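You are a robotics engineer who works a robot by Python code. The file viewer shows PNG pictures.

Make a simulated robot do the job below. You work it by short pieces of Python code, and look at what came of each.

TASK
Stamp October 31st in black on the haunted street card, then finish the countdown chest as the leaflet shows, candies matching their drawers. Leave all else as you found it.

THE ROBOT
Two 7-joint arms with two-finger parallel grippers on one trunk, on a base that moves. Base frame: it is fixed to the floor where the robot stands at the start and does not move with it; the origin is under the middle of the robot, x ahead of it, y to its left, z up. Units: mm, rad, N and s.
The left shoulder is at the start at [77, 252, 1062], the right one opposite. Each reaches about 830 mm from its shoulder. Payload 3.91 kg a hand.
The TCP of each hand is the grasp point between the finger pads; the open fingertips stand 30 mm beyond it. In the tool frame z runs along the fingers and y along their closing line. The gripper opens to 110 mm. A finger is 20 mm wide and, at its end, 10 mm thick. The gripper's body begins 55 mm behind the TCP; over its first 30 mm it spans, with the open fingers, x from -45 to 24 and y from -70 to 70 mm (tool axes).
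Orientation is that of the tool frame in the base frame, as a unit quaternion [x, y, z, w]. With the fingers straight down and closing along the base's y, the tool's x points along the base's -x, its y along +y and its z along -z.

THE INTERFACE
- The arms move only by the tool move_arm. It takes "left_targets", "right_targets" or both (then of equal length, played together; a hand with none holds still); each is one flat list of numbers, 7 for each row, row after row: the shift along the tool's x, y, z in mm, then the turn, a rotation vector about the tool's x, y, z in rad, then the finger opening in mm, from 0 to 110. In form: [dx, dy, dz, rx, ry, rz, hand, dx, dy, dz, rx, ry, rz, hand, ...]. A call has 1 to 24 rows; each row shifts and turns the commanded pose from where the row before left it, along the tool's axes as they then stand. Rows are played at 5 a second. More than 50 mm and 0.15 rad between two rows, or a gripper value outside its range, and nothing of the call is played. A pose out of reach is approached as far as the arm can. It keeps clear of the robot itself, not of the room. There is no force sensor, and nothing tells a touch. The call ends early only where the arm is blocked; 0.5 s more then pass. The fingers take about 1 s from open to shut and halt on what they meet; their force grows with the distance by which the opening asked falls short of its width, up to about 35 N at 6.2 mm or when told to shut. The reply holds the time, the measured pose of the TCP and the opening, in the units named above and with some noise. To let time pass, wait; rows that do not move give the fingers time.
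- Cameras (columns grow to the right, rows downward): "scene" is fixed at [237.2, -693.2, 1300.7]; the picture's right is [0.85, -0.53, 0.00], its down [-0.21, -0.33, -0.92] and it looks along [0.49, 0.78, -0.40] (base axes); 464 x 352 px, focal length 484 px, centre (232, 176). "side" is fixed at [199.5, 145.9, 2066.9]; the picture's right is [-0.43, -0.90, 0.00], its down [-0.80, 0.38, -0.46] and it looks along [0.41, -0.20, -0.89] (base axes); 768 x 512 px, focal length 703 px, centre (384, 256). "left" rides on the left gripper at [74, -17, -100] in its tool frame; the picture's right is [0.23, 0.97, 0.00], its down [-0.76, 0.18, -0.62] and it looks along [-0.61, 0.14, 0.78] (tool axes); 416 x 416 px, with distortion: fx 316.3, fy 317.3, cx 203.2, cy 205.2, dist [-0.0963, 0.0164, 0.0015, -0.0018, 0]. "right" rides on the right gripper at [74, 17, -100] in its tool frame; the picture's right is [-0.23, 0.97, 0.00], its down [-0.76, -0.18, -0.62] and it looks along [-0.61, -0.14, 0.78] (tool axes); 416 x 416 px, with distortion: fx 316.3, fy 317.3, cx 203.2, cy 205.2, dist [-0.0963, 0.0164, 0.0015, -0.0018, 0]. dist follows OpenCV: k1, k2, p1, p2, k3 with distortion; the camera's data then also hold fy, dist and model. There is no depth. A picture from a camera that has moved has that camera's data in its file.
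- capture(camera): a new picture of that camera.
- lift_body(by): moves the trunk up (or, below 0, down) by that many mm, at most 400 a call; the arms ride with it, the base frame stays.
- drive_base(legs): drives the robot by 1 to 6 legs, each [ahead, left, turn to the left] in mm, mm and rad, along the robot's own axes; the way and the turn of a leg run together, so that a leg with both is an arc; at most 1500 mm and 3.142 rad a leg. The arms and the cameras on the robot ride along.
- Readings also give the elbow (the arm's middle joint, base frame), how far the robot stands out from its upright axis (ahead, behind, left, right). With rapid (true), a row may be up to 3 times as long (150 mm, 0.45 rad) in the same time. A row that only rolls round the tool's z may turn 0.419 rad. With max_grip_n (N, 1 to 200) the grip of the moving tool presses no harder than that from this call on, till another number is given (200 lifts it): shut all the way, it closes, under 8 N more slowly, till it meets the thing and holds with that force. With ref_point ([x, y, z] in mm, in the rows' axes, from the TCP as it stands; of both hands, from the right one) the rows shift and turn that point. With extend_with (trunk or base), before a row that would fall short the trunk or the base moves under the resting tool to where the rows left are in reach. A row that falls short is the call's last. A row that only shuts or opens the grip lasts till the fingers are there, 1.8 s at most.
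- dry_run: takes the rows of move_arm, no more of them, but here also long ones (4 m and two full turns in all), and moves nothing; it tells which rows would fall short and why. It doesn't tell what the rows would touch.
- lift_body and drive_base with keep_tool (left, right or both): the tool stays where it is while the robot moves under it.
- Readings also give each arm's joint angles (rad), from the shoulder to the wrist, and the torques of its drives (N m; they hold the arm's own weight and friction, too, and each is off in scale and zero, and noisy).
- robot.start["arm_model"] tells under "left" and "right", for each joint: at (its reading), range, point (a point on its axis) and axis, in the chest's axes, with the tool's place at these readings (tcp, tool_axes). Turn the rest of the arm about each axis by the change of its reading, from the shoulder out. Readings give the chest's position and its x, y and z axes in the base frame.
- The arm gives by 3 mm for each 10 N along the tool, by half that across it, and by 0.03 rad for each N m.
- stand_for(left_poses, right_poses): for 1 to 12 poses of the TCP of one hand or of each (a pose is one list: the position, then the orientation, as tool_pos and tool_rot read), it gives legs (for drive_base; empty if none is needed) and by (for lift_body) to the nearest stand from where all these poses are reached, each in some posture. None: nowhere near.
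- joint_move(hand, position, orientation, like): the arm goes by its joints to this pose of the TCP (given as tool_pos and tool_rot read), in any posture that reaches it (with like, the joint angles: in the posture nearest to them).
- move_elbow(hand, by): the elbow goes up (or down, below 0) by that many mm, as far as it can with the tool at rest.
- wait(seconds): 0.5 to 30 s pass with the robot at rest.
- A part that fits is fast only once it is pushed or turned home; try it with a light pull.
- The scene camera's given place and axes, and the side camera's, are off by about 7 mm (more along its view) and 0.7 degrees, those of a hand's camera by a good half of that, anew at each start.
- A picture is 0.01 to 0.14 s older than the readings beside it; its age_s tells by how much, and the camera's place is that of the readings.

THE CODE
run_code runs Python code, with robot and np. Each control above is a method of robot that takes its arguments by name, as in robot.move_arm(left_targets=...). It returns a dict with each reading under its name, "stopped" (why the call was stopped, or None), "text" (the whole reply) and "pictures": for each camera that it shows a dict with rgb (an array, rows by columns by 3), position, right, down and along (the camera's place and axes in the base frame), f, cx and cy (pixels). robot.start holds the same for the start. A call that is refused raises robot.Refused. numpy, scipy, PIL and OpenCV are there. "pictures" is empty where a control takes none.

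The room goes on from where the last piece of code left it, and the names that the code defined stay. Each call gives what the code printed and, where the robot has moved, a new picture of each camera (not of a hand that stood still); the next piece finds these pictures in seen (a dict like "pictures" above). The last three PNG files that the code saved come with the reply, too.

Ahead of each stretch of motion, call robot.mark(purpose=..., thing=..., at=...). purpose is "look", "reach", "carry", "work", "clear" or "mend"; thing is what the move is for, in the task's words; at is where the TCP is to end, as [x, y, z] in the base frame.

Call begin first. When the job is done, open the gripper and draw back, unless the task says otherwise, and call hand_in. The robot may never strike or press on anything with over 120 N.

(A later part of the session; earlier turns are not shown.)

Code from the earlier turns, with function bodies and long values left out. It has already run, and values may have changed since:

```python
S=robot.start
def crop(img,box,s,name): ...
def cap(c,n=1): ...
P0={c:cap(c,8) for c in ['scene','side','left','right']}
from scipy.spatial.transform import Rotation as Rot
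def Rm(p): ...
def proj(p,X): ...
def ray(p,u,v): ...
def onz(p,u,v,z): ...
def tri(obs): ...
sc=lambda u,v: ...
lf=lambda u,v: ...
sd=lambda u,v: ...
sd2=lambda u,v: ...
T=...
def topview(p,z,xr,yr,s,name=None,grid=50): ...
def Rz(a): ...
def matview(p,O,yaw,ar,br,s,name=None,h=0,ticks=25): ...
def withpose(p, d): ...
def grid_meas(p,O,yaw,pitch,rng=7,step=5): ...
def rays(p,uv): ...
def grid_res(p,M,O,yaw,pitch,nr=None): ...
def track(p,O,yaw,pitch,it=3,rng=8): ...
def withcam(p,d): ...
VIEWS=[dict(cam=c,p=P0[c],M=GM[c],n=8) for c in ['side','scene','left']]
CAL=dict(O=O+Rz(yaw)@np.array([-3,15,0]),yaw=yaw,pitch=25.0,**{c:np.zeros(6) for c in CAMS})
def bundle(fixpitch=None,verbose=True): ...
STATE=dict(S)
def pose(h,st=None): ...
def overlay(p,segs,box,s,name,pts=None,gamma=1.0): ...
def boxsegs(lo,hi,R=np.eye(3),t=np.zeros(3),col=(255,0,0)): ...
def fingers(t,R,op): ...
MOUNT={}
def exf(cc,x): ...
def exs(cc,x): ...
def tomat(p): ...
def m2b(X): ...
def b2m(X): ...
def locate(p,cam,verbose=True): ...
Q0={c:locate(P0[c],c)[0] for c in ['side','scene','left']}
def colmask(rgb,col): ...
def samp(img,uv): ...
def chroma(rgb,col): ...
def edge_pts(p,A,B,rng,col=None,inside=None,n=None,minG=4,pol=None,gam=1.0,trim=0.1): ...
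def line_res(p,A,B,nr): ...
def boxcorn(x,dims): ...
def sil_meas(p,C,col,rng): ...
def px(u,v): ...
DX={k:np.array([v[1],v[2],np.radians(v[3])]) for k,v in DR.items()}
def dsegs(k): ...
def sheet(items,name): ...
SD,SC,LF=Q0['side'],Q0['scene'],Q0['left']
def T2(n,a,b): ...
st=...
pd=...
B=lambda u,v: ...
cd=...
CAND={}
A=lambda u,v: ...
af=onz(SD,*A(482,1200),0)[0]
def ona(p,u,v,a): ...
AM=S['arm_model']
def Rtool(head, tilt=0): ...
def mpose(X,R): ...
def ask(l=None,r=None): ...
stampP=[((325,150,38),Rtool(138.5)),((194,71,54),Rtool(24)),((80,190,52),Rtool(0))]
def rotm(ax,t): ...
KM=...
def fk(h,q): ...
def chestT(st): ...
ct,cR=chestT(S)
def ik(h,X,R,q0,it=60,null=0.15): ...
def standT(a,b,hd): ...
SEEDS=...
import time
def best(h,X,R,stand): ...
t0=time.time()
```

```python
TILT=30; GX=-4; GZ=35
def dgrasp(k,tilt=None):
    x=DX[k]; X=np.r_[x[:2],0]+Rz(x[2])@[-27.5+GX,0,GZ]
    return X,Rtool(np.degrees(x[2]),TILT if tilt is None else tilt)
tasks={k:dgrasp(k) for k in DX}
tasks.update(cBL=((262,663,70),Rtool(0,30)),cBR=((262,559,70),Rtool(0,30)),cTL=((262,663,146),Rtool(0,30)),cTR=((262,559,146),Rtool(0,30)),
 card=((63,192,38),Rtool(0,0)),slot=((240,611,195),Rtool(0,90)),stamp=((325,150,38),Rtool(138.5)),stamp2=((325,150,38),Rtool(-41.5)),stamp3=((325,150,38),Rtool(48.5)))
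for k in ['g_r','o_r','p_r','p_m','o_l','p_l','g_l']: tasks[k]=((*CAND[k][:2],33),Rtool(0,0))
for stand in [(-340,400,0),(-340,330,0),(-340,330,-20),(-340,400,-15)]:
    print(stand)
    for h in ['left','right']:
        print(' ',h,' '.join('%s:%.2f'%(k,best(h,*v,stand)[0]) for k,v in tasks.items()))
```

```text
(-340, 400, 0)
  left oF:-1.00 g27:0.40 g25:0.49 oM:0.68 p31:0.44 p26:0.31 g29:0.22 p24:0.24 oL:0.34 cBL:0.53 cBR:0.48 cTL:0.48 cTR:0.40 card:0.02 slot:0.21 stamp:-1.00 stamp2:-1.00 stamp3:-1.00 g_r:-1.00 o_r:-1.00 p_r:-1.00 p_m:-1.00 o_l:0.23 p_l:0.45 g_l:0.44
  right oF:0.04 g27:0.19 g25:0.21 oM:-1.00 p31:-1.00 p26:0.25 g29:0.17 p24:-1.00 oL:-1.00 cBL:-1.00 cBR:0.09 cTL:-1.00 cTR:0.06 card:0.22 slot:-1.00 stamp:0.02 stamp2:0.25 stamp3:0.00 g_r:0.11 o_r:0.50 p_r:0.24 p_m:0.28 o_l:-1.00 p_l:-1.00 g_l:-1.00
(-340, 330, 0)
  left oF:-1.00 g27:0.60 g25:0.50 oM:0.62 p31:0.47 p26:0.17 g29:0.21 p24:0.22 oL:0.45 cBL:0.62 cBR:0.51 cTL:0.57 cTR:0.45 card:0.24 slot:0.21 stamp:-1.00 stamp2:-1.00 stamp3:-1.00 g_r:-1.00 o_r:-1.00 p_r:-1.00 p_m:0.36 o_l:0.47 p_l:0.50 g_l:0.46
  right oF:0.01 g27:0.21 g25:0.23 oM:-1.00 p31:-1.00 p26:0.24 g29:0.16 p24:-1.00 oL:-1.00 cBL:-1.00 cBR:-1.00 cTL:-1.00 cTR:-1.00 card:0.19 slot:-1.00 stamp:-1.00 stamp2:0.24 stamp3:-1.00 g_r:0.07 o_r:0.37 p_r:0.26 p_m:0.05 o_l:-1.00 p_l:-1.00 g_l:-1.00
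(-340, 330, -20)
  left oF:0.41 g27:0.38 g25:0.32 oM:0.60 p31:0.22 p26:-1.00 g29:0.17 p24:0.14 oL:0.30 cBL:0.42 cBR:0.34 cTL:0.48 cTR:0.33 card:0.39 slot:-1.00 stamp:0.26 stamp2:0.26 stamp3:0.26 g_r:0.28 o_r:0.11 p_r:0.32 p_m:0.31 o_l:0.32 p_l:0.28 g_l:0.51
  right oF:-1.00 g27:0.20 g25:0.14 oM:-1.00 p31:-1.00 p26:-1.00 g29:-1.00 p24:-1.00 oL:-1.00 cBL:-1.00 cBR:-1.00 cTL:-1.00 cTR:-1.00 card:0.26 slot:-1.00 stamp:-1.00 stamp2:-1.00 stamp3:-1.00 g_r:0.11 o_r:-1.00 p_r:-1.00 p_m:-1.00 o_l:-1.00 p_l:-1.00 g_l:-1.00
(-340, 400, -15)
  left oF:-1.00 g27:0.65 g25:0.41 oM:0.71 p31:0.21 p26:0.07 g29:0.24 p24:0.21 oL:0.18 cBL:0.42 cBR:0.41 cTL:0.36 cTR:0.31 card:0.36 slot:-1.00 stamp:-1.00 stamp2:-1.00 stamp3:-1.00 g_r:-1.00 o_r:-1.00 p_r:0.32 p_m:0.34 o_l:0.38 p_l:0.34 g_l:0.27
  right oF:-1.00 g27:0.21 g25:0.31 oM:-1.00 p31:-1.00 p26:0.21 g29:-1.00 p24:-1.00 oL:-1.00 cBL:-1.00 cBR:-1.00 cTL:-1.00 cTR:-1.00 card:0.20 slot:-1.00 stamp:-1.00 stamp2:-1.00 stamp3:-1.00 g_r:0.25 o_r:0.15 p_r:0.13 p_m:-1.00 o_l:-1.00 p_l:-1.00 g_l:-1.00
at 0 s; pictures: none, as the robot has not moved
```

```python
SEEDS+= [[2.6,1.2,-1.2,2.0,1.0,-1.5,1.0],[2.2,1.5,-1.5,2.2,2.0,-1.4,0.0],[0.8,0.5,-0.3,2.0,0.2,-1.5,0]]
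sub={k:tasks[k] for k in ['oF','p26','g29','p24','oL','p31','g25','cBL','cTR']}
sub.update(card0=((63,192,38),Rtool(0,0)),slot90=((240,611,195),Rtool(0,90)),card20=((72,192,36),Rtool(0,-20)),slot70=((240,611,200),Rtool(0,70)))
for stand in [(-335,270,-10),(-335,250,0),(-335,220,0),(-335,300,-15),(-400,400,0),(-400,450,-10)]:
    print(stand,' '.join('%s:%.2f'%(k,best('left',*v,stand)[0]) for k,v in sub.items()))
for k,v in sub.items(): print(k,best('left',*v,(-335,270,-10)))
for k,v in sub.items(): print(k,best('left',*v,(-400,400,0)))
```

```text
(-335, 270, -10) oF:0.24 p26:-1.00 g29:0.17 p24:0.14 oL:0.49 p31:0.39 g25:0.37 cBL:0.59 cTR:0.48 card0:0.51 slot90:0.10 card20:0.49 slot70:0.17
(-335, 250, 0) oF:-1.00 p26:0.07 g29:0.18 p24:0.17 oL:0.62 p31:0.55 g25:0.51 cBL:0.76 cTR:0.56 card0:0.48 slot90:0.25 card20:0.45 slot70:0.32
(-335, 220, 0) oF:-1.00 p26:0.05 g29:0.17 p24:0.14 oL:0.71 p31:0.60 g25:0.47 cBL:0.79 cTR:0.57 card0:0.52 slot90:0.29 card20:0.45 slot70:0.36
(-335, 300, -15) oF:0.36 p26:-1.00 g29:0.17 p24:0.15 oL:0.38 p31:0.29 g25:0.33 cBL:0.49 cTR:0.43 card0:0.51 slot90:0.02 card20:0.50 slot70:0.09
(-400, 400, 0) oF:-1.00 p26:0.50 g29:0.13 p24:0.22 oL:0.56 p31:0.68 g25:0.46 cBL:0.73 cTR:0.59 card0:-1.00 slot90:0.43 card20:-1.00 slot70:0.50
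(-400, 450, -10) oF:-1.00 p26:0.43 g29:0.18 p24:0.22 oL:0.36 p31:0.51 g25:0.56 cBL:0.65 cTR:0.51 card0:0.05 slot90:0.29 card20:-1.00 slot70:0.36
oF (np.float64(0.24008535135199996), array([ 2.12, -0.16, -1.43,  0.4 ,  1.88, -1.34, -1.05]), array([ 88.67, 367.04, 191.4 ]))
p26 (-1, None, None)
g29 (np.float64(0.16626531899537222), array([ 2.31,  0.83, -1.78,  1.75, -1.1 ,  1.84,  0.8 ]), array([ 63.15, 685.4 , 228.39]))
p24 (np.float64(0.14199588285276432), array([-0.25,  2.42,  0.71,  2.31, -1.16,  1.51,  0.27]), array([ 23.15, 670.02, 357.82]))
oL (np.float64(0.48880497127482947), array([ 1.28,  2.01, -0.98,  2.02,  2.26, -0.93, -1.07]), array([-225.73,  823.5 ,  292.82]))
p31 (np.float64(0.3897916460071227), array([ 0.75,  1.79, -0.31,  2.12, -1.18,  0.9 ,  2.59]), array([-142.67,  824.18,  258.7 ]))
g25 (np.float64(0.3668455600756162), array([ 2.01,  0.72, -1.41,  2.15, -2.12,  1.58, -1.79]), array([ 82.86, 652.2 , 164.4 ]))
cBL (np.float64(0.5917944904833012), array([ 1.42,  1.42, -0.66,  1.92,  1.24, -1.37,  0.62]), array([-92.89, 814.49, 165.77]))
cTR (np.float64(0.48193839277632344), array([ 2.31,  1.23, -1.41,  1.97,  1.34, -1.53,  0.9 ]), array([-28.79, 780.32, 221.54]))
card0 (np.float64(0.5130587902973658), array([ 2.31,  0.23, -1.64,  1.9 ,  1.72, -1.49,  1.83]), array([113.81, 495.81, 247.03]))
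slot90 (np.float64(0.1045939466089596), array([ 1.84,  1.68, -1.29,  2.41, -0.  , -0.91,  1.6 ]), array([-162.45,  834.62,  202.69]))
card20 (np.float64(0.48565124991840847), array([ 2.24,  0.25, -1.63,  1.68,  2.01, -1.52,  1.59]), array([116.86, 499.81, 224.26]))
slot70 (np.float64(0.17275861136794068), array([ 1.81,  1.63, -0.99,  2.34, -2.41,  1.04, -2.01]), array([-146.24,  831.47,  205.99]))
oF (-1, None, None)
p26 (np.float64(0.4957540254297852), array([ 1.99,  0.4 , -1.4 ,  2.02, -2.07,  1.42, -2.19]), array([ -7.33, 753.08, 152.75]))
g29 (np.float64(0.12840532010268846), array([ 2.29,  0.04, -1.89,  0.91, -0.99,  1.88,  0.55]), array([  7.79, 636.46, 234.64]))
p24 (np.float64(0.2192793688271648), array([ 2.43,  0.22, -1.91,  1.68, -1.17,  1.79,  0.24]), array([ -4.02, 696.77, 280.24]))
oL (np.float64(0.5564377412089718), array([ 1.62,  1.17, -0.92,  1.96,  1.65, -1.31, -0.4 ]), array([-182.59,  949.41,  134.1 ]))
p31 (np.float64(0.6774589813489811), array([ 2.08,  0.89, -1.48,  1.84,  1.63, -1.11, -0.17]), array([-91.54, 892.48, 182.36]))
g25 (np.float64(0.455094505626598), array([ 2.14,  0.05, -1.56,  1.41,  1.09, -1.38,  1.19]), array([ 10.59, 639.83, 194.42]))
cBL (np.float64(0.7283461196972774), array([ 2.21,  0.78, -1.56,  1.59,  1.24, -1.28,  0.85]), array([-65.97, 864.17, 212.83]))
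cTR (np.float64(0.5850450697027398), array([ 2.35,  0.53, -1.55,  1.48,  1.32, -1.42,  0.97]), array([-27.72, 792.83, 259.15]))
card0 (-1, None, None)
slot90 (np.float64(0.43091318378062216), array([ 1.95,  0.86, -1.34,  2.08, -0.01, -1.21,  1.43]), array([-86.56, 884.85, 155.34]))
card20 (-1, None, None)
slot70 (np.float64(0.5013272440883516), array([ 2.06,  0.82, -1.25,  2.01,  0.52, -1.32,  1.19]), array([-75.09, 875.52, 183.68]))
at 0 s; pictures: none, as the robot has not moved
```

```python
T2('leaf TL',(70+20/4,40+590/4),(200+252/5,30+55/5)); T2('leaf TR',(70+856/4,40+33/4),(200+1090/5,30+157/5))
print(onz(SD,70+1108/4,40+572/4,-3),onz(SD,70+425/4,40+1098/4,-3))
def upd(r):
    for k,v in r.items():
        if k not in('pictures','text'): STATE[k]=v
    if r.get('stopped'): print('STOPPED:',r['stopped'])
    return r
def mp(h):
    t,R=pose(h); return b2m(t),Rz(CAL['yaw']).T@R
def ht(R,near=0):
    y=R[:,1]; hd=np.degrees(np.arctan2(-y[0],y[1])); hd+=360*np.round((near-hd)/360)
    z=Rz(np.radians(hd)).T@R[:,2]; return hd,np.degrees(np.arctan2(z[0],-z[2])),np.degrees(np.arcsin(y[2]))
HEAD={'left':0,'right':0}; OPEN={'left':110,'right':110}
def cur(h):
    X,R=mp(h); hd,tl,rl=ht(R,HEAD[h]); return np.r_[X,hd,tl,OPEN[h]]
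def show(h):
    X,R=mp(h); print(h,X,'head/tilt/roll',np.array(ht(R,HEAD[h])),'open',STATE[h+'_opening'],'q',np.array(STATE[h+'_joint angles']),'elbow',b2m(STATE[h+'_elbow']).round(),'t',STATE['clock'])
def path(w0,wps,step=42,astep=0.135,blend=35,ease=True):
    W=np.array([w0]+[list(w) for w in wps],float); P=[W[0]]
    ln=lambda A,B:max(np.linalg.norm((B-A)[:3]),np.hypot(*np.radians((B-A)[3:5]))*step/astep,1e-6)
    for i in range(1,len(W)-1):
        l0,l1=ln(W[i-1],W[i]),ln(W[i],W[i+1]); r=min(blend,0.5*l0,0.5*l1)
        A=W[i]+(W[i-1]-W[i])*r/l0; B=W[i]+(W[i+1]-W[i])*r/l1
        for t in np.linspace(0,1,9): P.append((1-t)**2*A+2*t*(1-t)*W[i]+t*t*B)
    P.append(W[-1]); P=np.array(P); s=np.r_[0,np.cumsum([ln(P[i],P[i+1]) for i in range(len(P)-1)])]
    L=s[-1]
    n=max(1,int(np.ceil(L/step+(1 if ease and L>4 else 0)))); w=np.ones(n)
    if ease and n>2: w[0]=0.55; w[-1]=0.45
    u=np.cumsum(w)/w.sum()*L
    return np.array([np.interp(u,s,P[:,k]) for k in range(6)]).T
def torows(X,R,P):
    rows=[]
    for p in P:
        R2=Rtool(p[3],p[4]); rows.append(np.r_[R.T@(p[:3]-X),Rot.from_matrix(R.T@R2).as_rotvec(),np.clip(p[5],0,110)]); X,R=p[:3],R2
    return np.array(rows)
def dry(h,wps,w0=None):
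    X,R=mp(h); P=[]; a=cur(h)
    for w in wps:
        w=np.array(w,float); n=int(np.ceil(max(abs(w[3]-a[3]),1)/75)); P+=[a+(w-a)*(i+1)/n for i in range(n)]; a=w
    try: r=robot.dry_run(**{h+'_targets':torows(X,R,P).ravel().tolist()}); print(len(P),'rows:',r['text'])
    except robot.Refused as e: print('refused',e)
def play(h,P,**kw):
    rows=torows(*mp(h),P); n=int(np.ceil(len(rows)/24)); k=0
    for part in np.array_split(rows,n):
        r=upd(robot.move_arm(**{h+'_targets':part.ravel().tolist()},**kw)); k+=len(part); HEAD[h]=P[k-1][3]; OPEN[h]=P[k-1][5]
        if r.get('stopped'): print(r['text']); show(h); raise RuntimeError('stopped')
    X,R=mp(h); e=X-P[-1][:3]
    if np.linalg.norm(e)>8: print(r['text'])
    return r
def go(h,wps,kw={},**o):
    r=play(h,path(cur(h),wps,**o),**kw); show(h); return r
def grip(h,op,**kw):
    r=upd(robot.move_arm(**{h+'_targets':[0,0,0,0,0,0,op]},**kw)); OPEN[h]=op; show(h); return r
def mark(p,thing,X): robot.mark(purpose=p,thing=thing,at=[float(v) for v in m2b(X[:3]).round(1)])
def basem():
    x,y,t=STATE['robot x, y, heading']; return np.r_[b2m([x,y,0])[:2],np.degrees(t-CAL['yaw'])]
def drive(a,b,hd):
    c=basem(); th=np.radians(hd-c[2]); d=Rz(np.radians(c[2])+th/2).T@[a-c[0],b-c[1],0]/np.sinc(th/2/np.pi)
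    r=upd(robot.drive_base(legs=[[float(d[0]),float(d[1]),float(th)]])); print('base',basem(),STATE['stands out']); return r
show('left');show('right');print(basem())
stand=(-345,380,0)
for hd in (138.5,48.5,-41.5):
    print(hd,best('right',(325,150,38),Rtool(hd),stand),best('right',(78,190,52),Rtool(hd-138.5),stand))
```

```text
leaf TL [532.21 579.71 255.75] [[0.0, -0.1], [-0.0, 0.0]]
leaf TR [532.56 160.1  254.94] [[0.0, -0.0], [-0.0, 0.0]]
[381.87 163.    -3.  ] [381.5  577.62  -3.  ]
left [-42.19 435.98 185.56] head/tilt/roll [-17.16  -0.11   0.  ] open 109.8 q [ 2.23  0.19 -1.13  1.71  1.75 -2.01  1.58] elbow [ 16. 706. 238.] t 0.0
right [-161.61  151.62  169.86] head/tilt/roll [-17.27  -0.    -0.11] open 110.0 q [ 0.19  2.23  0.66  2.11  2.19 -1.42  0.83] elbow [-438.   17.  388.] t 0.0
[-457.95  552.48  -17.5 ]
138.5 (np.float64(0.1790377651924735), array([ 1.99,  0.38, -1.1 ,  0.97,  1.21, -1.83, -1.91]), array([ 49.16,  29.28, 159.95])) (np.float64(0.16826449530578858), array([-0.39,  2.4 ,  1.01,  2.16,  1.89, -1.25,  1.24]), array([-45.23, -78.69, 330.81]))
48.5 (np.float64(0.02244355806447773), array([ 1.85,  0.28, -0.71,  0.96,  0.84, -1.98, -0.44]), array([ 50.43,  56.5 , 122.66])) (np.float64(0.2118569496439331), array([ 2.02,  0.81, -1.27,  2.16, -1.52,  1.8 , -0.23]), array([-19.81, -94.32, 172.05]))
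-41.5 (np.float64(0.2531358516661355), array([ 2.06,  0.41, -1.27,  0.96, -1.78,  1.75, -1.89]), array([ 48.37,  22.63, 178.25])) (np.float64(0.20635091441759879), array([ 2.01,  0.81, -1.26,  2.16, -1.52,  1.8 ,  1.34]), array([-19.6 , -93.94, 170.48]))
at 0 s; pictures: none, as the robot has not moved
```

```python
def Rt(w): return (w[:3],Rtool(w[3],w[4]))
L=[((325,150,38),Rtool(48.5)),((194,71,54),Rtool(24)),((78,190,52),Rtool(-90)),tasks['oF'],tasks['o_r'],tasks['g_r'],tasks['cBR'],tasks['cBL'],tasks['g29'],tasks['p31'],tasks['oL'],tasks['g27']]
ask(l=L)
def simpath(h,wps,stand,q0,w0,quiet=False):
    t,C=standT(*stand); q=np.array(q0); a=np.array(w0[:5],float)
    for name,w in wps:
        w=np.array(w[:5],float); n=int(max(np.linalg.norm(w[:3]-a[:3])/40,abs(w[3]-a[3])/10,1))+1; worst=0; mm=9
        for i in range(n):
            p=a+(w-a)*(i+1)/n; q,err,mg,P=ik(h,C.T@(p[:3]-t),C.T@Rtool(p[3],p[4]),q,it=14,null=0.05); worst=max(worst,err); mm=min(mm,mg.min())
        a=w; print('%-7s err %.1f marg %.2f'%(name,worst,mm),q,(C@P[3]+t).round())
def dg(k):
    X,R=dgrasp(k); hd=np.degrees(DX[k][2]); hd=hd-360 if hd>90 else hd
    return np.r_[X,hd,TILT]
cB=lambda b:(262,b,70,0,30)
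seq=[('stamp',(325,150,38,48.5,0)),('pad',(194,71,54,24,0)),('card',(78,190,52,-90,0)),('stamp',(325,150,38,48.5,0)),('p_l',(307,480,33,-45,0)),('p31',dg('p31')),('c',cB(559)),('o_r',(118,14,33,-60,0)),('oF',dg('oF')),('c',cB(611)),('g_l',(197,654,33,-90,0)),('g29',dg('g29')),('c',cB(663)),('oL',dg('oL')),('oM',dg('oM')),('g_r',(11,68,33,-60,0)),('g27',dg('g27')),('c',cB(611))]
simpath('left',seq,(-337,280,-17.3),S['left_joint angles'],(78,165,185,-17.3,0))
```

```text
legs: [[225.0, -375.0, 0.0], [0.0, 0.0, -0.262]]
by: 0.0
stamp   err 0.0 marg 0.05 [ 2.16  0.04 -1.49  0.7   1.53 -1.65  1.81] [125. 384. 205.]
pad     err 0.0 marg 0.34 [ 2.19 -0.01 -1.49  1.11  1.59 -1.67  1.84] [119. 369. 214.]
card    err 0.0 marg 0.34 [ 2.22  0.37 -1.51  1.95  1.68 -1.62  0.31] [144. 491. 223.]
stamp   err 0.0 marg 0.39 [ 2.23  0.04 -1.67  0.7   1.71 -1.58  1.8 ] [124. 384. 221.]
p_l     err 0.0 marg 0.42 [ 2.27  1.01 -1.67  1.56  1.64 -1.59  0.07] [ 82. 691. 216.]
p31     err 0.0 marg 0.31 [ 2.22  1.83 -1.61  2.2   1.8  -1.14 -0.47] [-146.  829.  187.]
c       err 0.0 marg 0.29 [ 2.19  1.47 -1.49  2.13  1.22 -1.38  0.98] [-31. 793. 198.]
o_r     err 0.0 marg 0.24 [ 2.2  -0.16 -1.56  1.12  1.63 -1.6   0.54] [ 94. 322. 213.]
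oF      err 0.0 marg 0.33 [ 2.06  0.14 -1.34  0.8   1.74 -1.31 -0.82] [134. 416. 173.]
c       err 0.0 marg 0.42 [ 2.07  1.59 -1.37  2.08  1.26 -1.32  0.83] [-67. 809. 197.]
g_l     err 0.0 marg 0.35 [ 2.02  1.59 -1.37  1.92  1.6  -1.66 -0.94] [-68. 809. 196.]
g29     err 0.0 marg 0.04 [ 2.07  1.03 -1.46  1.87  1.97 -1.97 -2.21] [ 79. 697. 182.]
c       err 0.0 marg 0.09 [ 2.06  1.68 -1.38  2.01  1.32 -1.26  0.66] [-97. 819. 199.]
oL      err 0.0 marg 0.42 [ 2.11  2.12 -1.54  2.08  1.99 -1.23 -0.9 ] [-240.  828.  197.]
oM      err 0.0 marg 0.43 [ 2.1   1.15 -1.5   1.69  2.05 -1.43 -1.25] [ 53. 728. 188.]
g_r     err 0.0 marg 0.36 [ 2.3  -0.04 -1.63  1.67  1.73 -1.49  0.95] [111. 359. 244.]
g27     err 0.0 marg 0.32 [ 2.21  0.8  -1.63  2.2   1.34 -1.08  0.56] [117. 632. 210.]
c       err 0.0 marg 0.20 [ 2.26  1.59 -1.56  2.08  1.26 -1.33  0.82] [-67. 809. 196.]
at 0 s; pictures: scene, side
```

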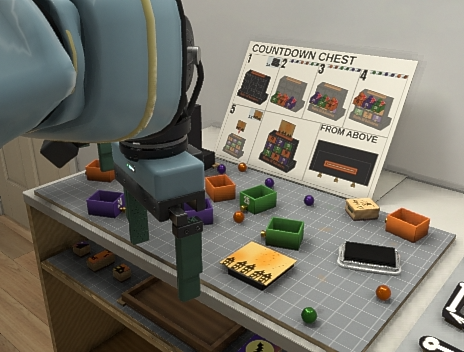

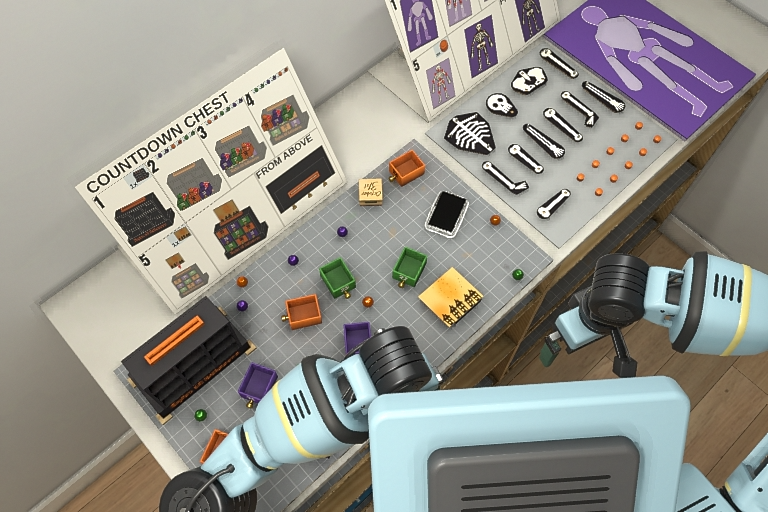

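```python
mark('reach','October 31st stamp',(72,130,186))
r=drive(-338,268,-20); print(r['text']); show('left'); show('right')
```

```text
base [-337.14  270.81  -19.34] [490.0, 311.0, 355.0, 584.0]
clock: 3.0
left_tool_pos: [635.5, -232.5, 1051.9]
left_tool_rot: [0.017, 1.0, -0.001, 0.0]
left_opening: 109.8
left_joint angles: [2.234, 0.194, -1.127, 1.714, 1.751, -2.011, 1.583]
left_joint torques: [17.91, 1.31, 4.82, -0.54, -0.09, 0.22, 0.07]
left_elbow: [615.6, 46.5, 1110.7]
right_tool_pos: [594.7, -538.3, 1038.3]
right_tool_rot: [0.016, 1.0, 0.0, 0.0]
right_opening: 110.0
right_joint angles: [0.194, 2.229, 0.663, 2.11, 2.194, -1.422, 0.831]
right_joint torques: [7.19, 10.73, 6.52, -5.34, -0.08, -0.04, 0.14]
right_elbow: [362.5, -743.5, 1256.6]
trunk travel left (down, up): [-325.0, 189.0]
robot x, y, heading: [199.2, -232.1, -0.036]
stands out: [490.0, 311.0, 355.0, 584.0]
chest position: [263.3, -232.6, 1073.4]
chest axes: [[0.8451, -0.0282, -0.5338], [0.0335, 0.9994, 0.0002], [0.5335, -0.018, 0.8456]]
left [ 79.37 140.88 182.96] head/tilt/roll [-19.22   0.    -0.11] open 109.8 q [ 2.23  0.19 -1.13  1.71  1.75 -2.01  1.58] elbow [143. 413. 242.] t 3.0
right [ -50.39 -139.01  169.36] head/tilt/roll [-19.11   0.     0.  ] open 110.0 q [ 0.19  2.23  0.66  2.11  2.19 -1.42  0.83] elbow [-333. -266.  388.] t 3.0
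at 3 s; pictures: scene, right, left, side
```

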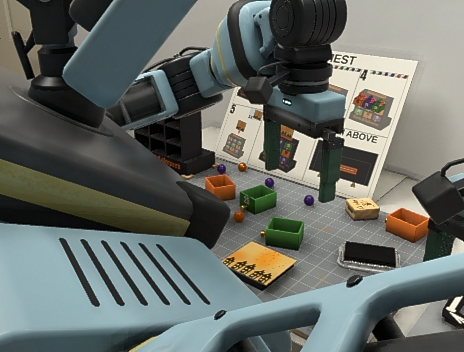

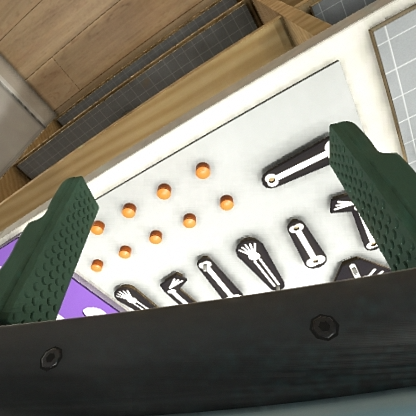

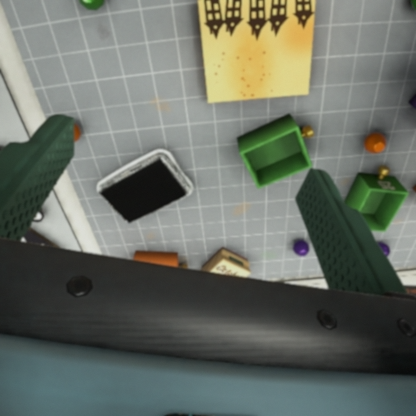

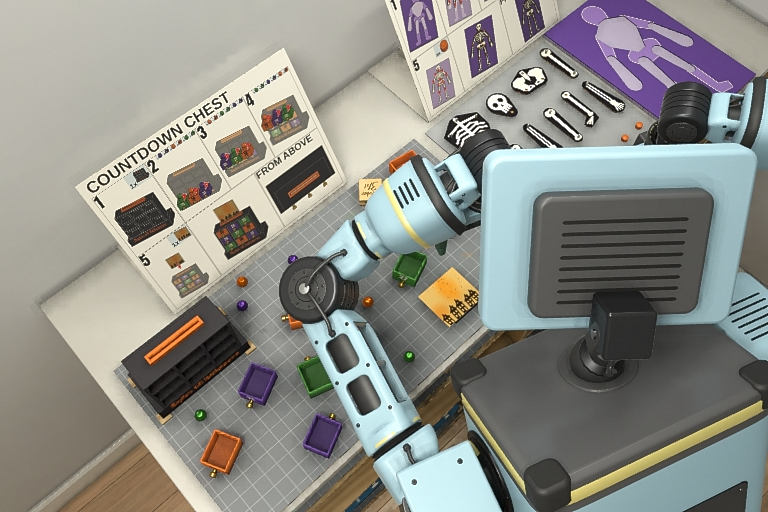

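```python
def toolfromcam(p,h):
    Rc=Rm(p); R=Rc.T@Rm(NOM[h]); return p['position']-R@NOM[h]['position'],R
NOM={}
for h,sg in(('left',1),('right',-1)):
    NOM[h]=dict(MOUNT[h]); NOM[h]['position']=np.array([74,-17.*sg,-100])
def fkpose(h):
    t,C=chestT(STATE); X,R,P,Ax=fk(h,STATE[h+'_joint angles']); return C@X+t,C@R
LOG=[]
def look(cam='left',n=4,add=True,verbose=True):
    p=cap(cam,n); q,M=locate(p,cam,verbose)
    if cam in('left','right'):
        LOG.append(dict(p=p,q=q,M=M,st=dict(STATE)))
        if add and len(M)>=15: VIEWS.append(dict(cam=cam,p=p,M=M))
    return q
Q1=look(); SD1=look('side',6); SC1=look('scene',6)
p=LOG[-1]['p']; print(toolfromcam(p,'left')[0],pose('left')[0],fkpose('left')[0])
print(toolfromcam(P0['left'],'left')[0],pose('left',S)[0])
print(toolfromcam(cap('right'),'right')[0],pose('right')[0],fkpose('right')[0])
bundle(25.4)
dry('left',[(325,150,110,48.5,0,66),(325,150,38,48.5,0,66),(325,150,80,48.5,0,66),(194,71,54,24,0,66),(78,190,52,-90,0,66),(322,92,35,-99,30,66),(118,14,33,-60,0,66),(262,559,70,0,30,66)])
overlay(SC1,[],(125,105,235,195),12,'a.png',gamma=0.55)
crop(Q1['rgb'],(80,0,416,290),4,'b.png')
```

```text
left (157, np.float64(0.055), array([ 0.04,  0.17, -0.01]), array([-1.23,  1.16,  0.7 ]))
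side (222, np.float64(0.028), array([0.04, 0.01, 0.01]), array([ 0.14, -1.01,  0.45]))
scene (87, np.float64(0.032), array([ 0.01,  0.01, -0.03]), array([-0.18,  0.26,  0.05]))
[ 636.99 -234.22 1054.4 ] [ 635.5 -232.5 1051.9] [ 635.35 -231.49 1054.44]
[ 431.87   12.55 1054.75] [ 431.8   13.2 1054.5]
[ 595.99 -539.2  1040.72] [ 594.7 -538.3 1038.3] [ 595.9  -538.14 1039.7 ]
O [ 602.06 -390.72  869.24] +- [0.49 0.53 0.61] yaw 17.375 +-0.071 pitch 25.400 +-0.001 cost 83.8
side [-0.74  0.09  0.14] [6.13 0.15 9.84] +- [1.33 1.2  0.67]
scene [-0.35  0.24  0.09] [-1.87  1.55 -2.14] +- [0.79 0.51 0.71]
left [ 0.37  0.42 -0.1 ] [ 4.05 -0.84  0.46] +- [0.45 0.37 0.71]
right [0.11 0.   0.05] [-0.43 -5.91  7.32] +- [0.89 0.82 1.1 ]
view err [[-0.03 -0.79  0.28  0.4  -0.32 -0.3 ]
 [ 0.33  1.68  0.19 -0.62  0.41  0.28]]
9 rows: every row is in reach
at 3 s; pictures: scene, side, a.png, b.png
```

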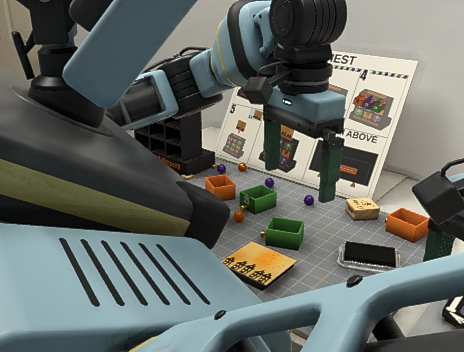

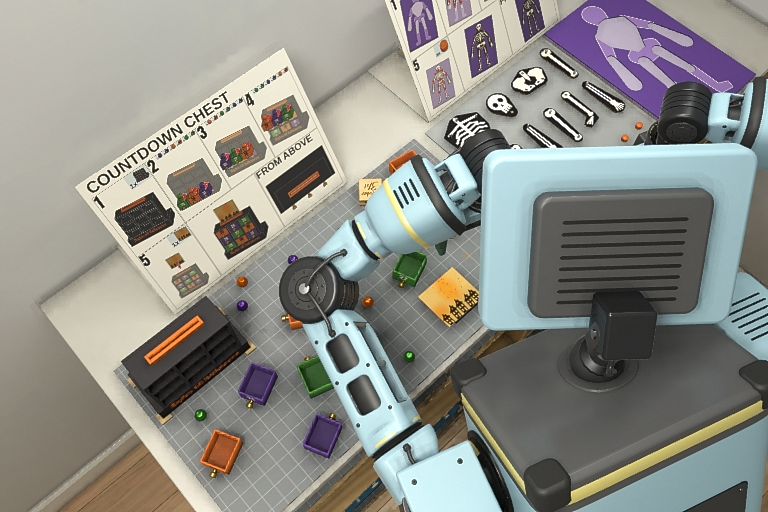

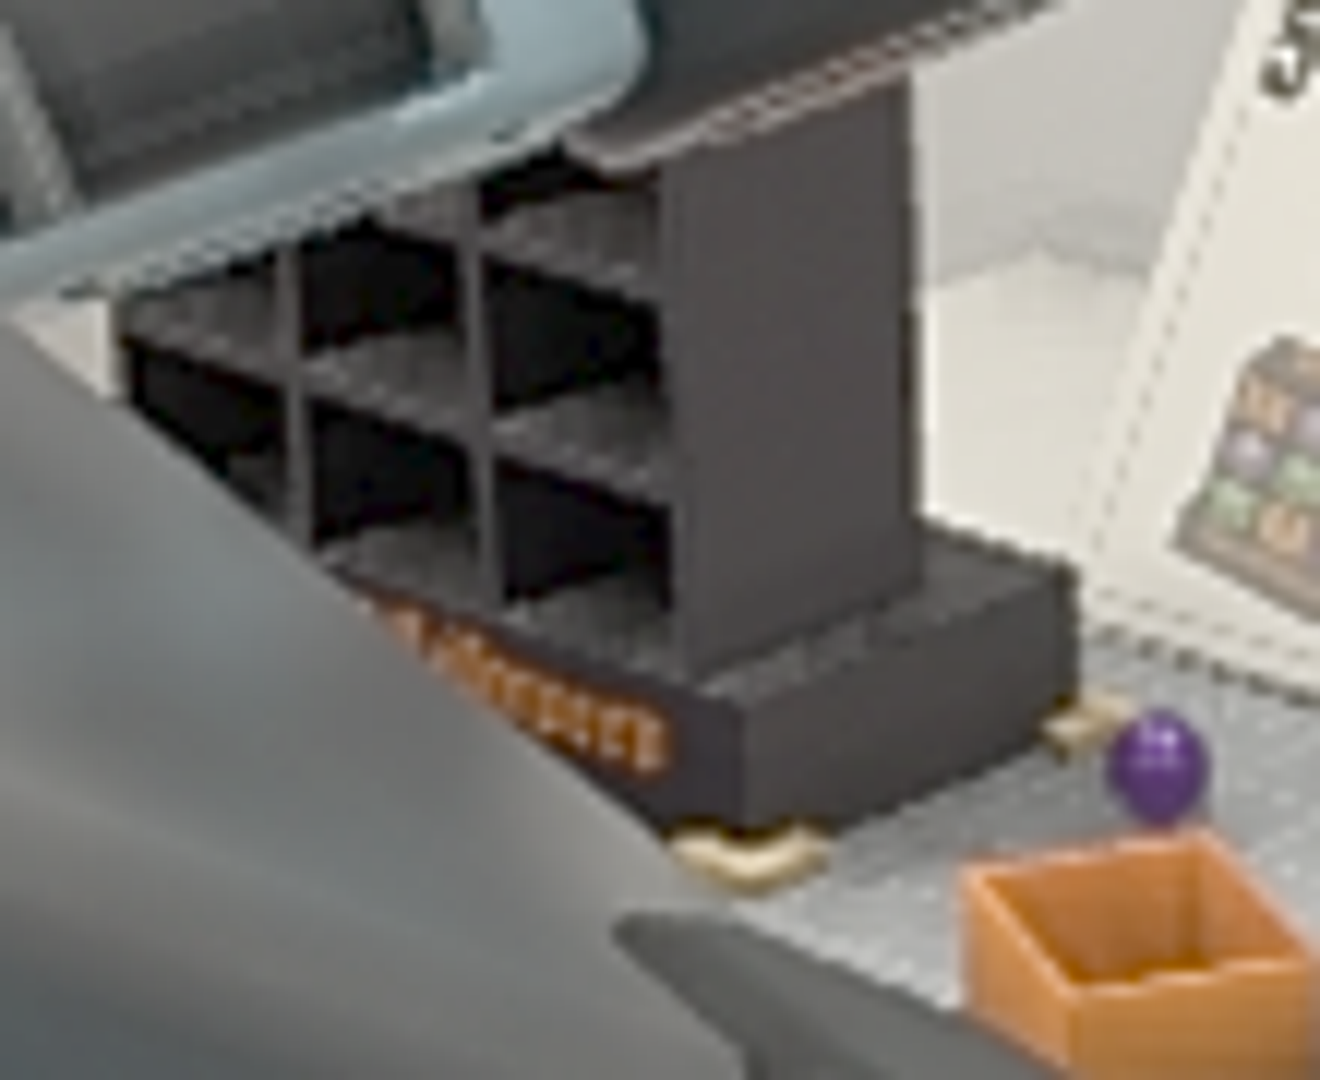

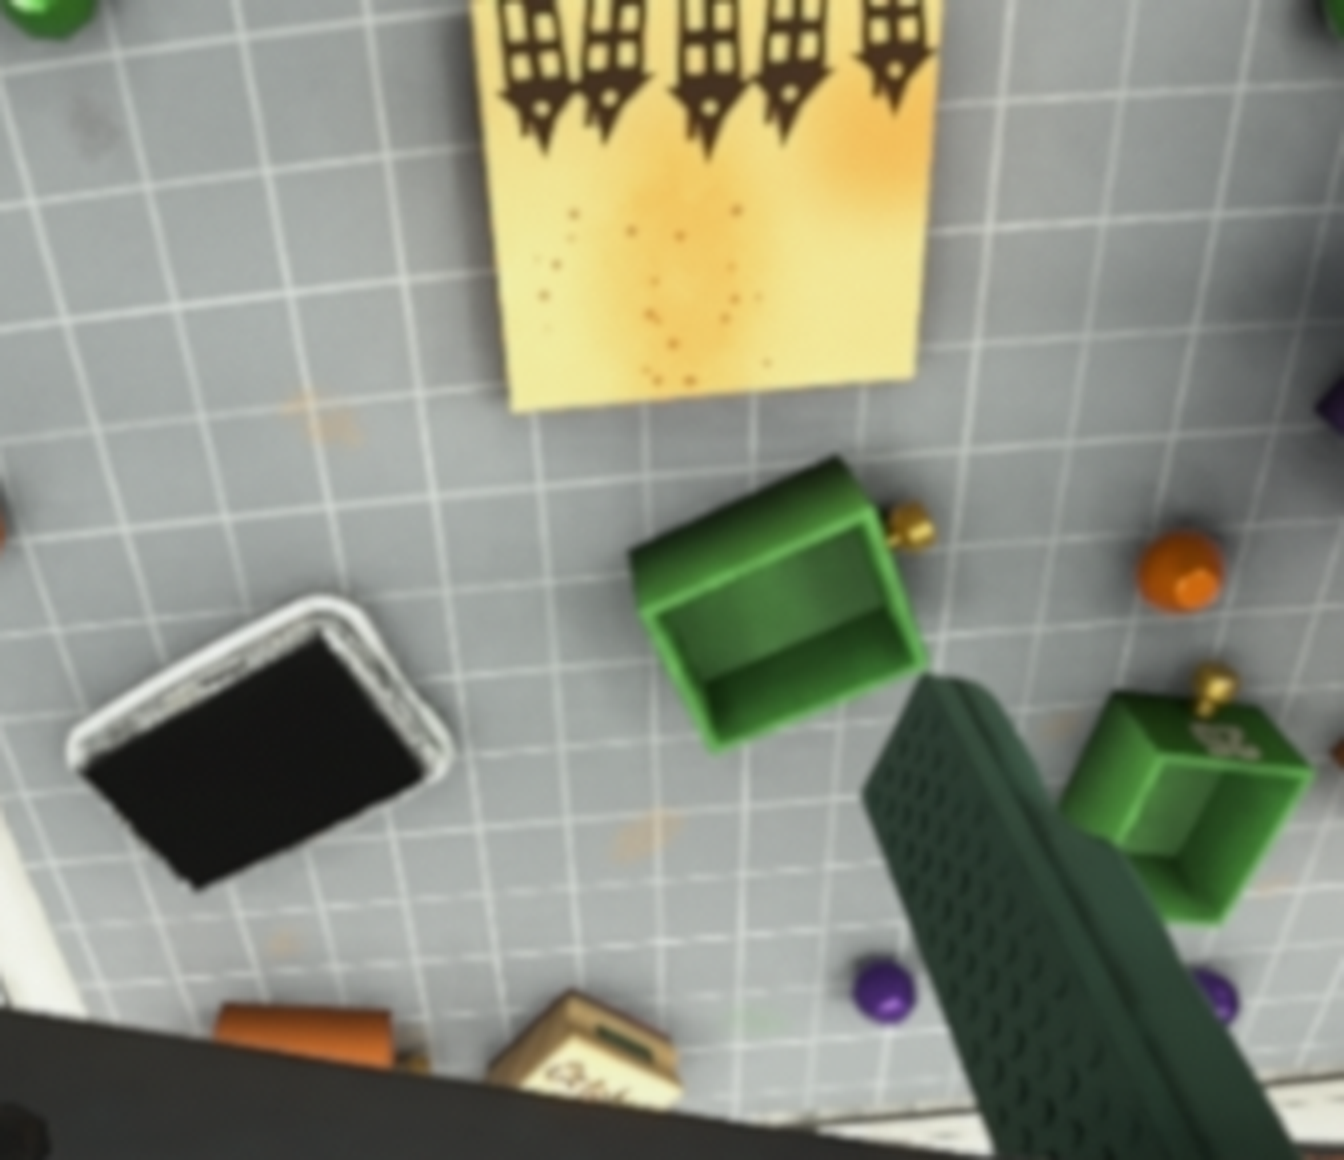

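```python
CMD={}
def camtool(p,h='left'):
    t,R=toolfromcam(p,h); return b2m(t),Rz(CAL['yaw']).T@R
def gridtool(q,h='left'):
    m=withcam(NOM[h],CAL[h]); R=Rm(q).T@Rm(m); return q['position']-R@m['position'],R
CMD['left']=gridtool(Q1); HEAD['left']=-19
def cur(h):
    X,R=CMD[h]; hd,tl,rl=ht(R,HEAD[h]); return np.r_[X,hd,tl,OPEN[h]]
def Rw(p):
    R=Rtool(p[3],p[4])
    return R if len(p)<7 else Rot.from_rotvec(Rz(np.radians(p[3]))@[np.radians(p[6]),0,0]).as_matrix()@R
def play(h,P,roll=0,**kw):
    X,R=CMD[h]; rows=[]; poses=[]; r0=ht(R)[2]
    for i,p in enumerate(P):
        R2=Rw(np.r_[p[:6],r0+(roll-r0)*(i+1)/len(P)]); rows.append(np.r_[R.T@(p[:3]-X),Rot.from_matrix(R.T@R2).as_rotvec(),np.clip(p[5],0,110)]); X,R=np.array(p[:3]),R2; poses.append((X,R))
    rows=np.array(rows); n=int(np.ceil(len(rows)/24)); k=0
    for part in np.array_split(rows,n):
        r=upd(robot.move_arm(**{h+'_targets':part.ravel().tolist()},**kw)); k+=len(part); HEAD[h]=P[k-1][3]; OPEN[h]=P[k-1][5]; CMD[h]=poses[k-1]
        if r.get('stopped') or np.linalg.norm(mp(h)[0]-CMD[h][0])>15: print(r['text']); show(h); raise RuntimeError('stopped')
    return r
def go(h,wps,kw={},roll=0,**o):
    r=play(h,path(cur(h),wps,**o),roll=roll,**kw); show(h); return r
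def see(n=4,add=True):
    q=look('left',n,add); X,R=gridtool(q); Xc,Rc=camtool(LOG[-1]['p']); LOG[-1]['cmd']=CMD['left']
    print(' cmd ',CMD['left'][0],np.array(ht(CMD['left'][1],HEAD['left']))); print(' cam ',Xc,np.array(ht(Rc,HEAD['left']))); print(' grid',X,np.array(ht(R,HEAD['left'])))
    return q
print(cur('left'))
mark('reach','October 31st stamp',(325.4,149.9,38))
go('left',[(300,150,135,-38,0,76),(325.4,149.9,88,-41.5,0,70)])
Q2=see()
STB=lambda c,hd,h0=0:boxsegs((-24,-22.7,h0),(24,22.7,h0+24.3),Rz(np.radians(hd)),np.r_[c[:2],0],(0,255,255))
overlay(Q2,STB(np.array([325.4,149.9]),138.5)+dsegs('oF')+fingers(*gridtool(Q2),70),(0,0,416,300),3.5,'a.png');
```

```text
[ 79.46 139.7  185.33 -19.17  -0.1  110.  ]
left [323.46 154.59  89.36] head/tilt/roll [-41.75   0.25  -0.06] open 69.8 q [ 2.26  0.18 -1.52  0.88  1.62 -1.7   0.32] elbow [147. 403. 236.] t 5.2
left (31, np.float64(0.05), array([ 0.05,  0.07, -0.04]), array([-0.28, -1.12,  0.99]))
 cmd  [325.4 149.9  88. ] [-41.5   0.    0. ]
 cam  [323.47 153.99  89.11] [-41.63   0.27   0.02]
 grid [323.04 152.91  89.98] [-41.67   0.18   0.01]
at 5 s; pictures: scene, left, side, a.png
```

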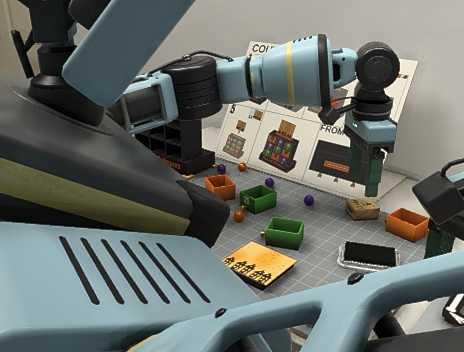

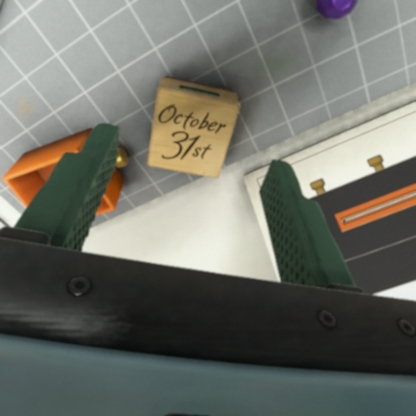

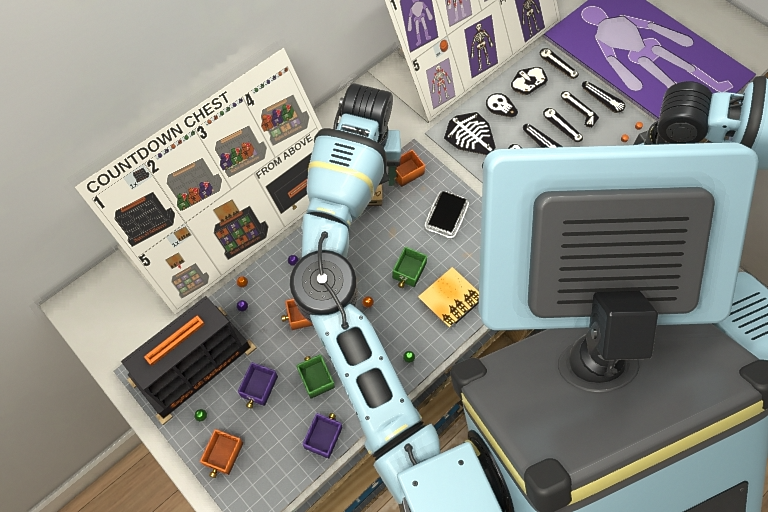

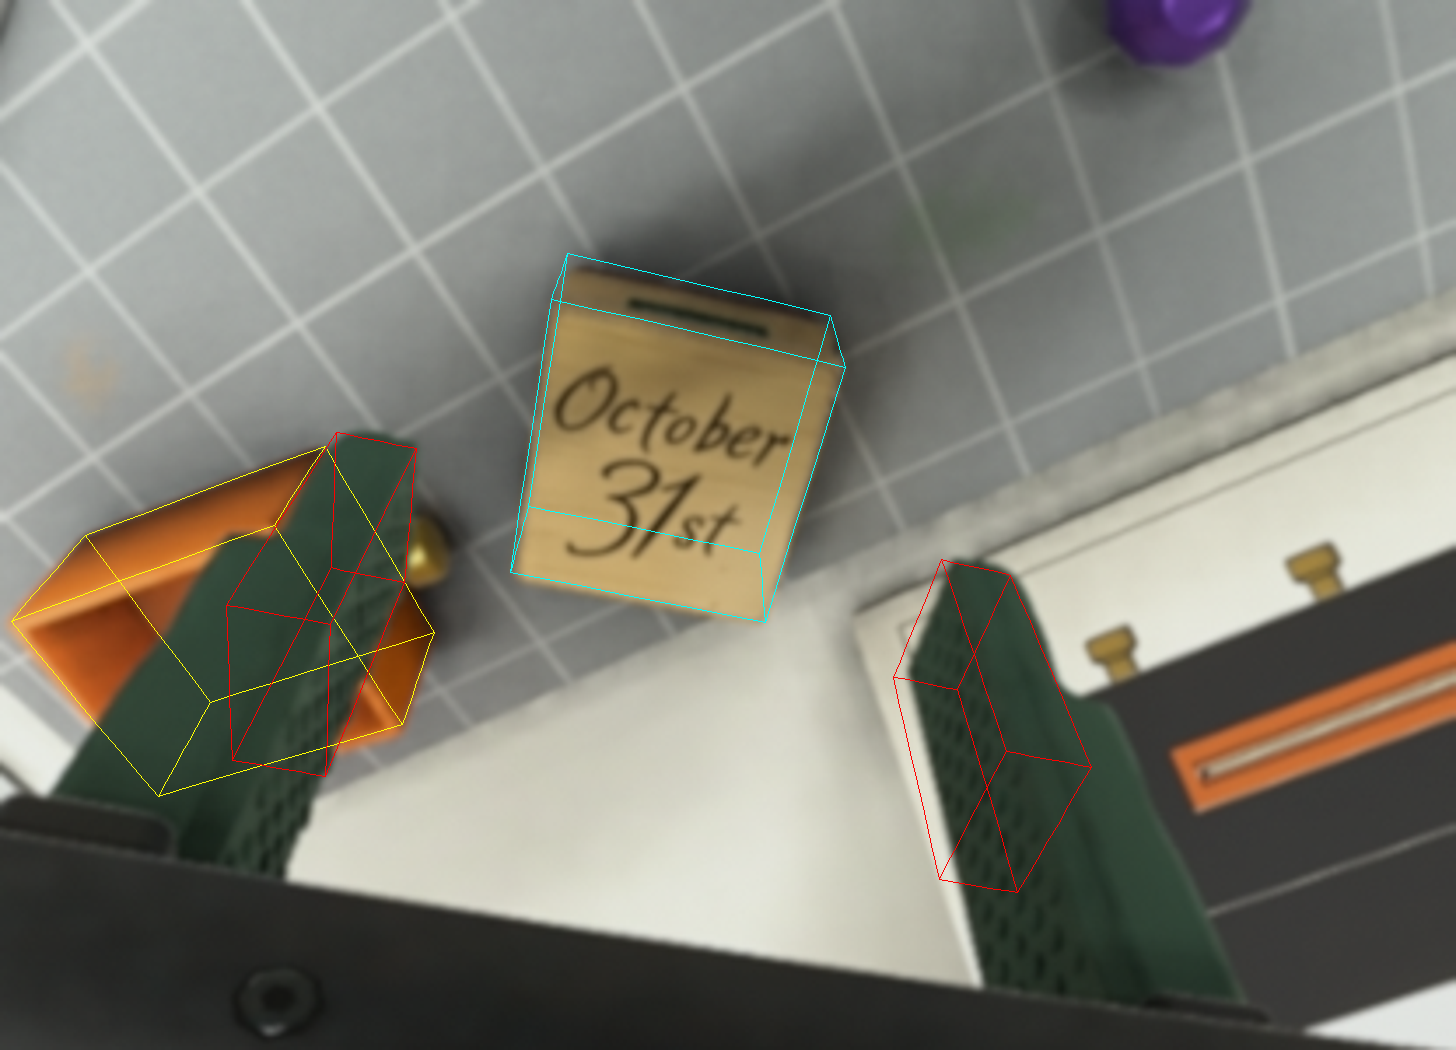

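```python
def sync(q): CMD['left']=gridtool(q)
sync(Q2)
go('left',[(325.6,149.6,70,-41.5,0,66),(325.6,149.6,38.5,-41.5,0,64)],step=22)
Q3=see()
overlay(Q3,STB(np.array([325.4,149.9]),138.5)+fingers(*gridtool(Q3),64),(0,0,416,300),3.5,'a.png',gamma=0.7);
```

```text
left [327.99 145.62  36.96] head/tilt/roll [-41.5   -0.36   0.04] open 65.1 q [ 2.21  0.15 -1.59  0.84  1.63 -1.61  0.3 ] elbow [142. 391. 214.] t 6.6
left (18, np.float64(0.043), array([-0.08, -0.05, -0.  ]), array([-0.11,  0.53,  1.37]))
 cmd  [325.6 149.6  38.5] [-41.5   0.    0. ]
 cam  [328.05 144.86  35.91] [-41.39  -0.29   0.04]
 grid [328.03 145.24  37.39] [-41.39  -0.19   0.02]
at 7 s; pictures: scene, left, side, a.png
```

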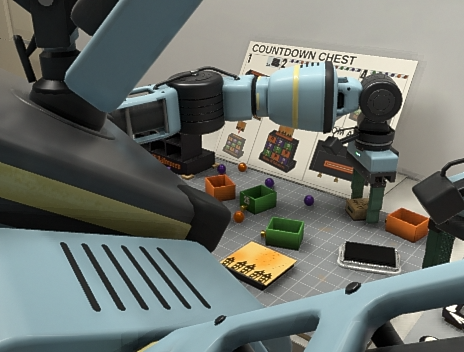

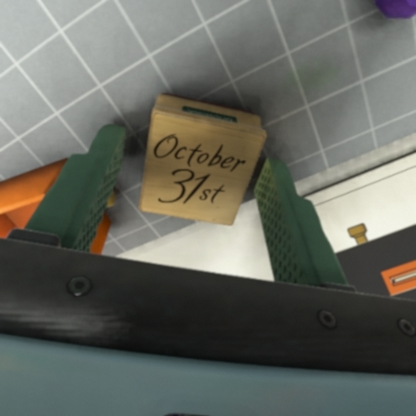

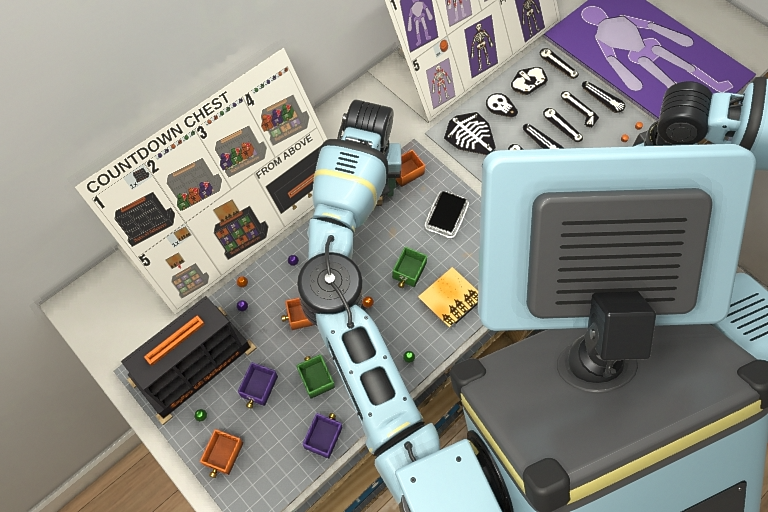

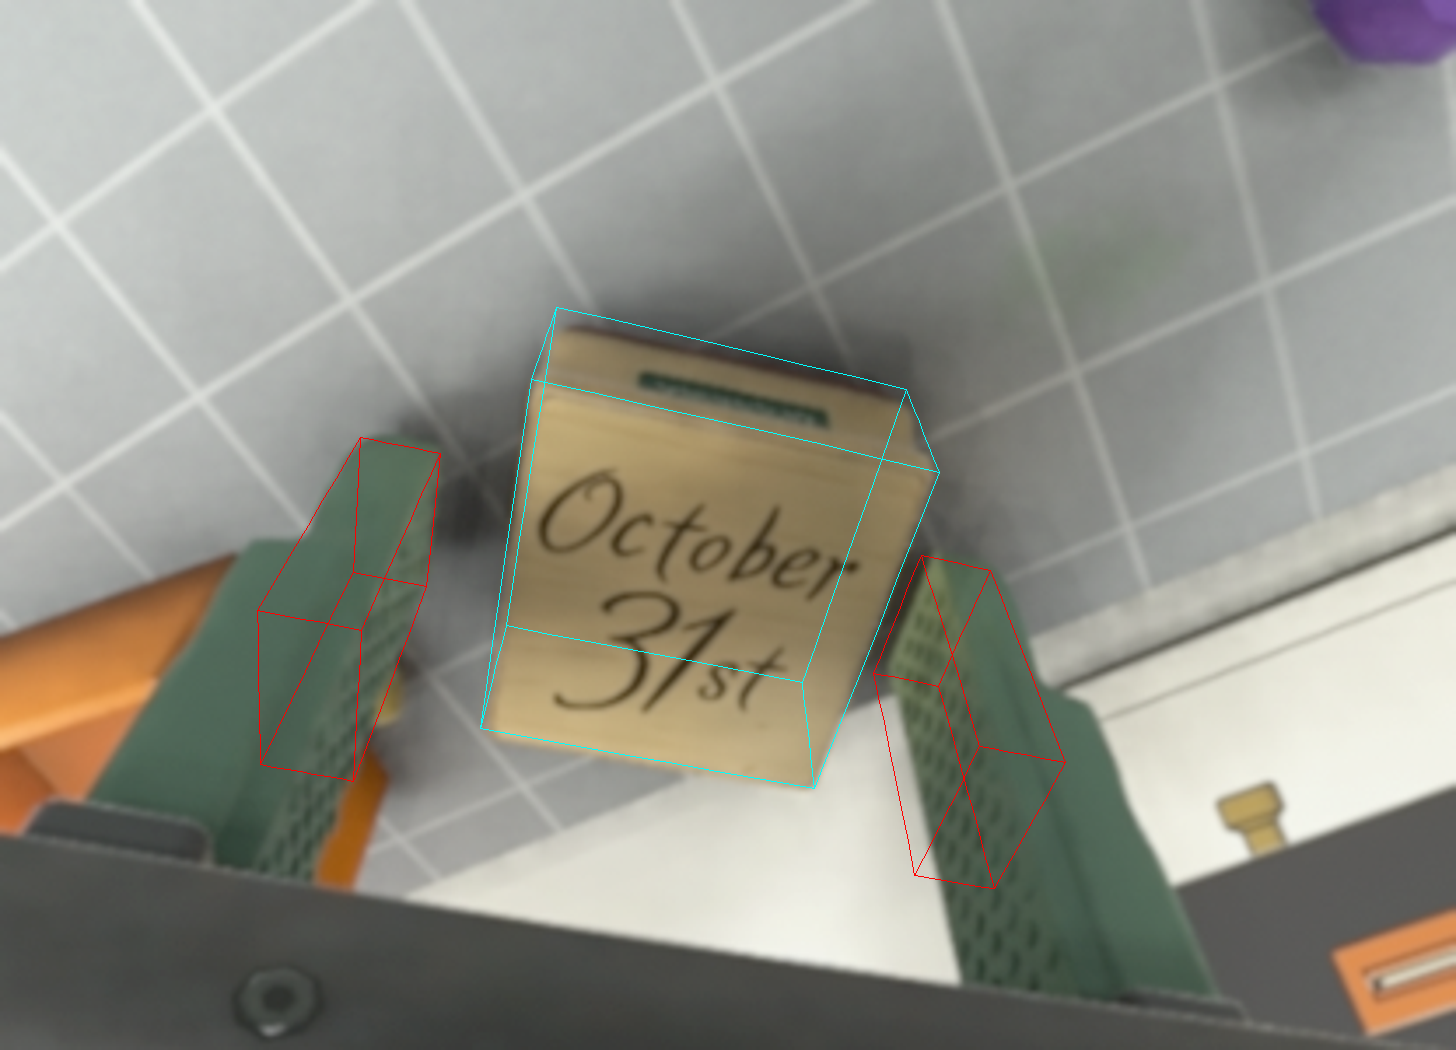

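```python
q=see(add=False)
print(gridtool(locate(seen['left'],'left')[0])[0])
bundle(25.4)
for l in LOG[1:]: print(gridtool(l['q'])[0],camtool(l['p'])[0])
```

```text
left (18, np.float64(0.04), array([-0.08, -0.05, -0.  ]), array([-0.1 ,  0.54,  1.37]))
 cmd  [325.6 149.6  38.5] [-41.5   0.    0. ]
 cam  [328.05 144.86  35.91] [-41.39  -0.29   0.04]
 grid [328.03 145.25  37.39] [-41.39  -0.19   0.01]
left (18, np.float64(0.042), array([-0.08, -0.05, -0.  ]), array([-0.1 ,  0.53,  1.37]))
[328.03 145.24  37.39]
O [ 602.22 -390.65  869.05] +- [0.39 0.42 0.58] yaw 17.413 +-0.053 pitch 25.400 +-0.001 cost 105.9
side [-0.74  0.07  0.1 ] [6.38 0.32 9.96] +- [1.31 1.19 0.67]
scene [-0.35  0.2   0.07] [-1.5   1.67 -2.04] +- [0.63 0.51 0.63]
left [ 0.37  0.43 -0.12] [ 4.   -0.65  0.11] +- [0.4  0.37 0.67]
right [0.11 0.   0.05] [-0.43 -5.91  7.32] +- [0.89 0.82 1.1 ]
view err [[-0.05 -0.44  0.47  0.43 -0.29 -0.79]
 [ 0.47  1.79  0.41 -0.48  0.52 -0.27]
 [-0.71  0.25 -0.88 -0.07 -0.62  0.3 ]
 [ 0.33 -0.74  0.49 -0.11  0.51  0.79]]
[323.11 152.9   89.59] [323.4  153.75  89.3 ]
[328.11 145.24  37.  ] [327.97 144.61  36.1 ]
[328.11 145.24  36.99] [327.97 144.61  36.1 ]
at 7 s; pictures: none, as the robot has not moved
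```

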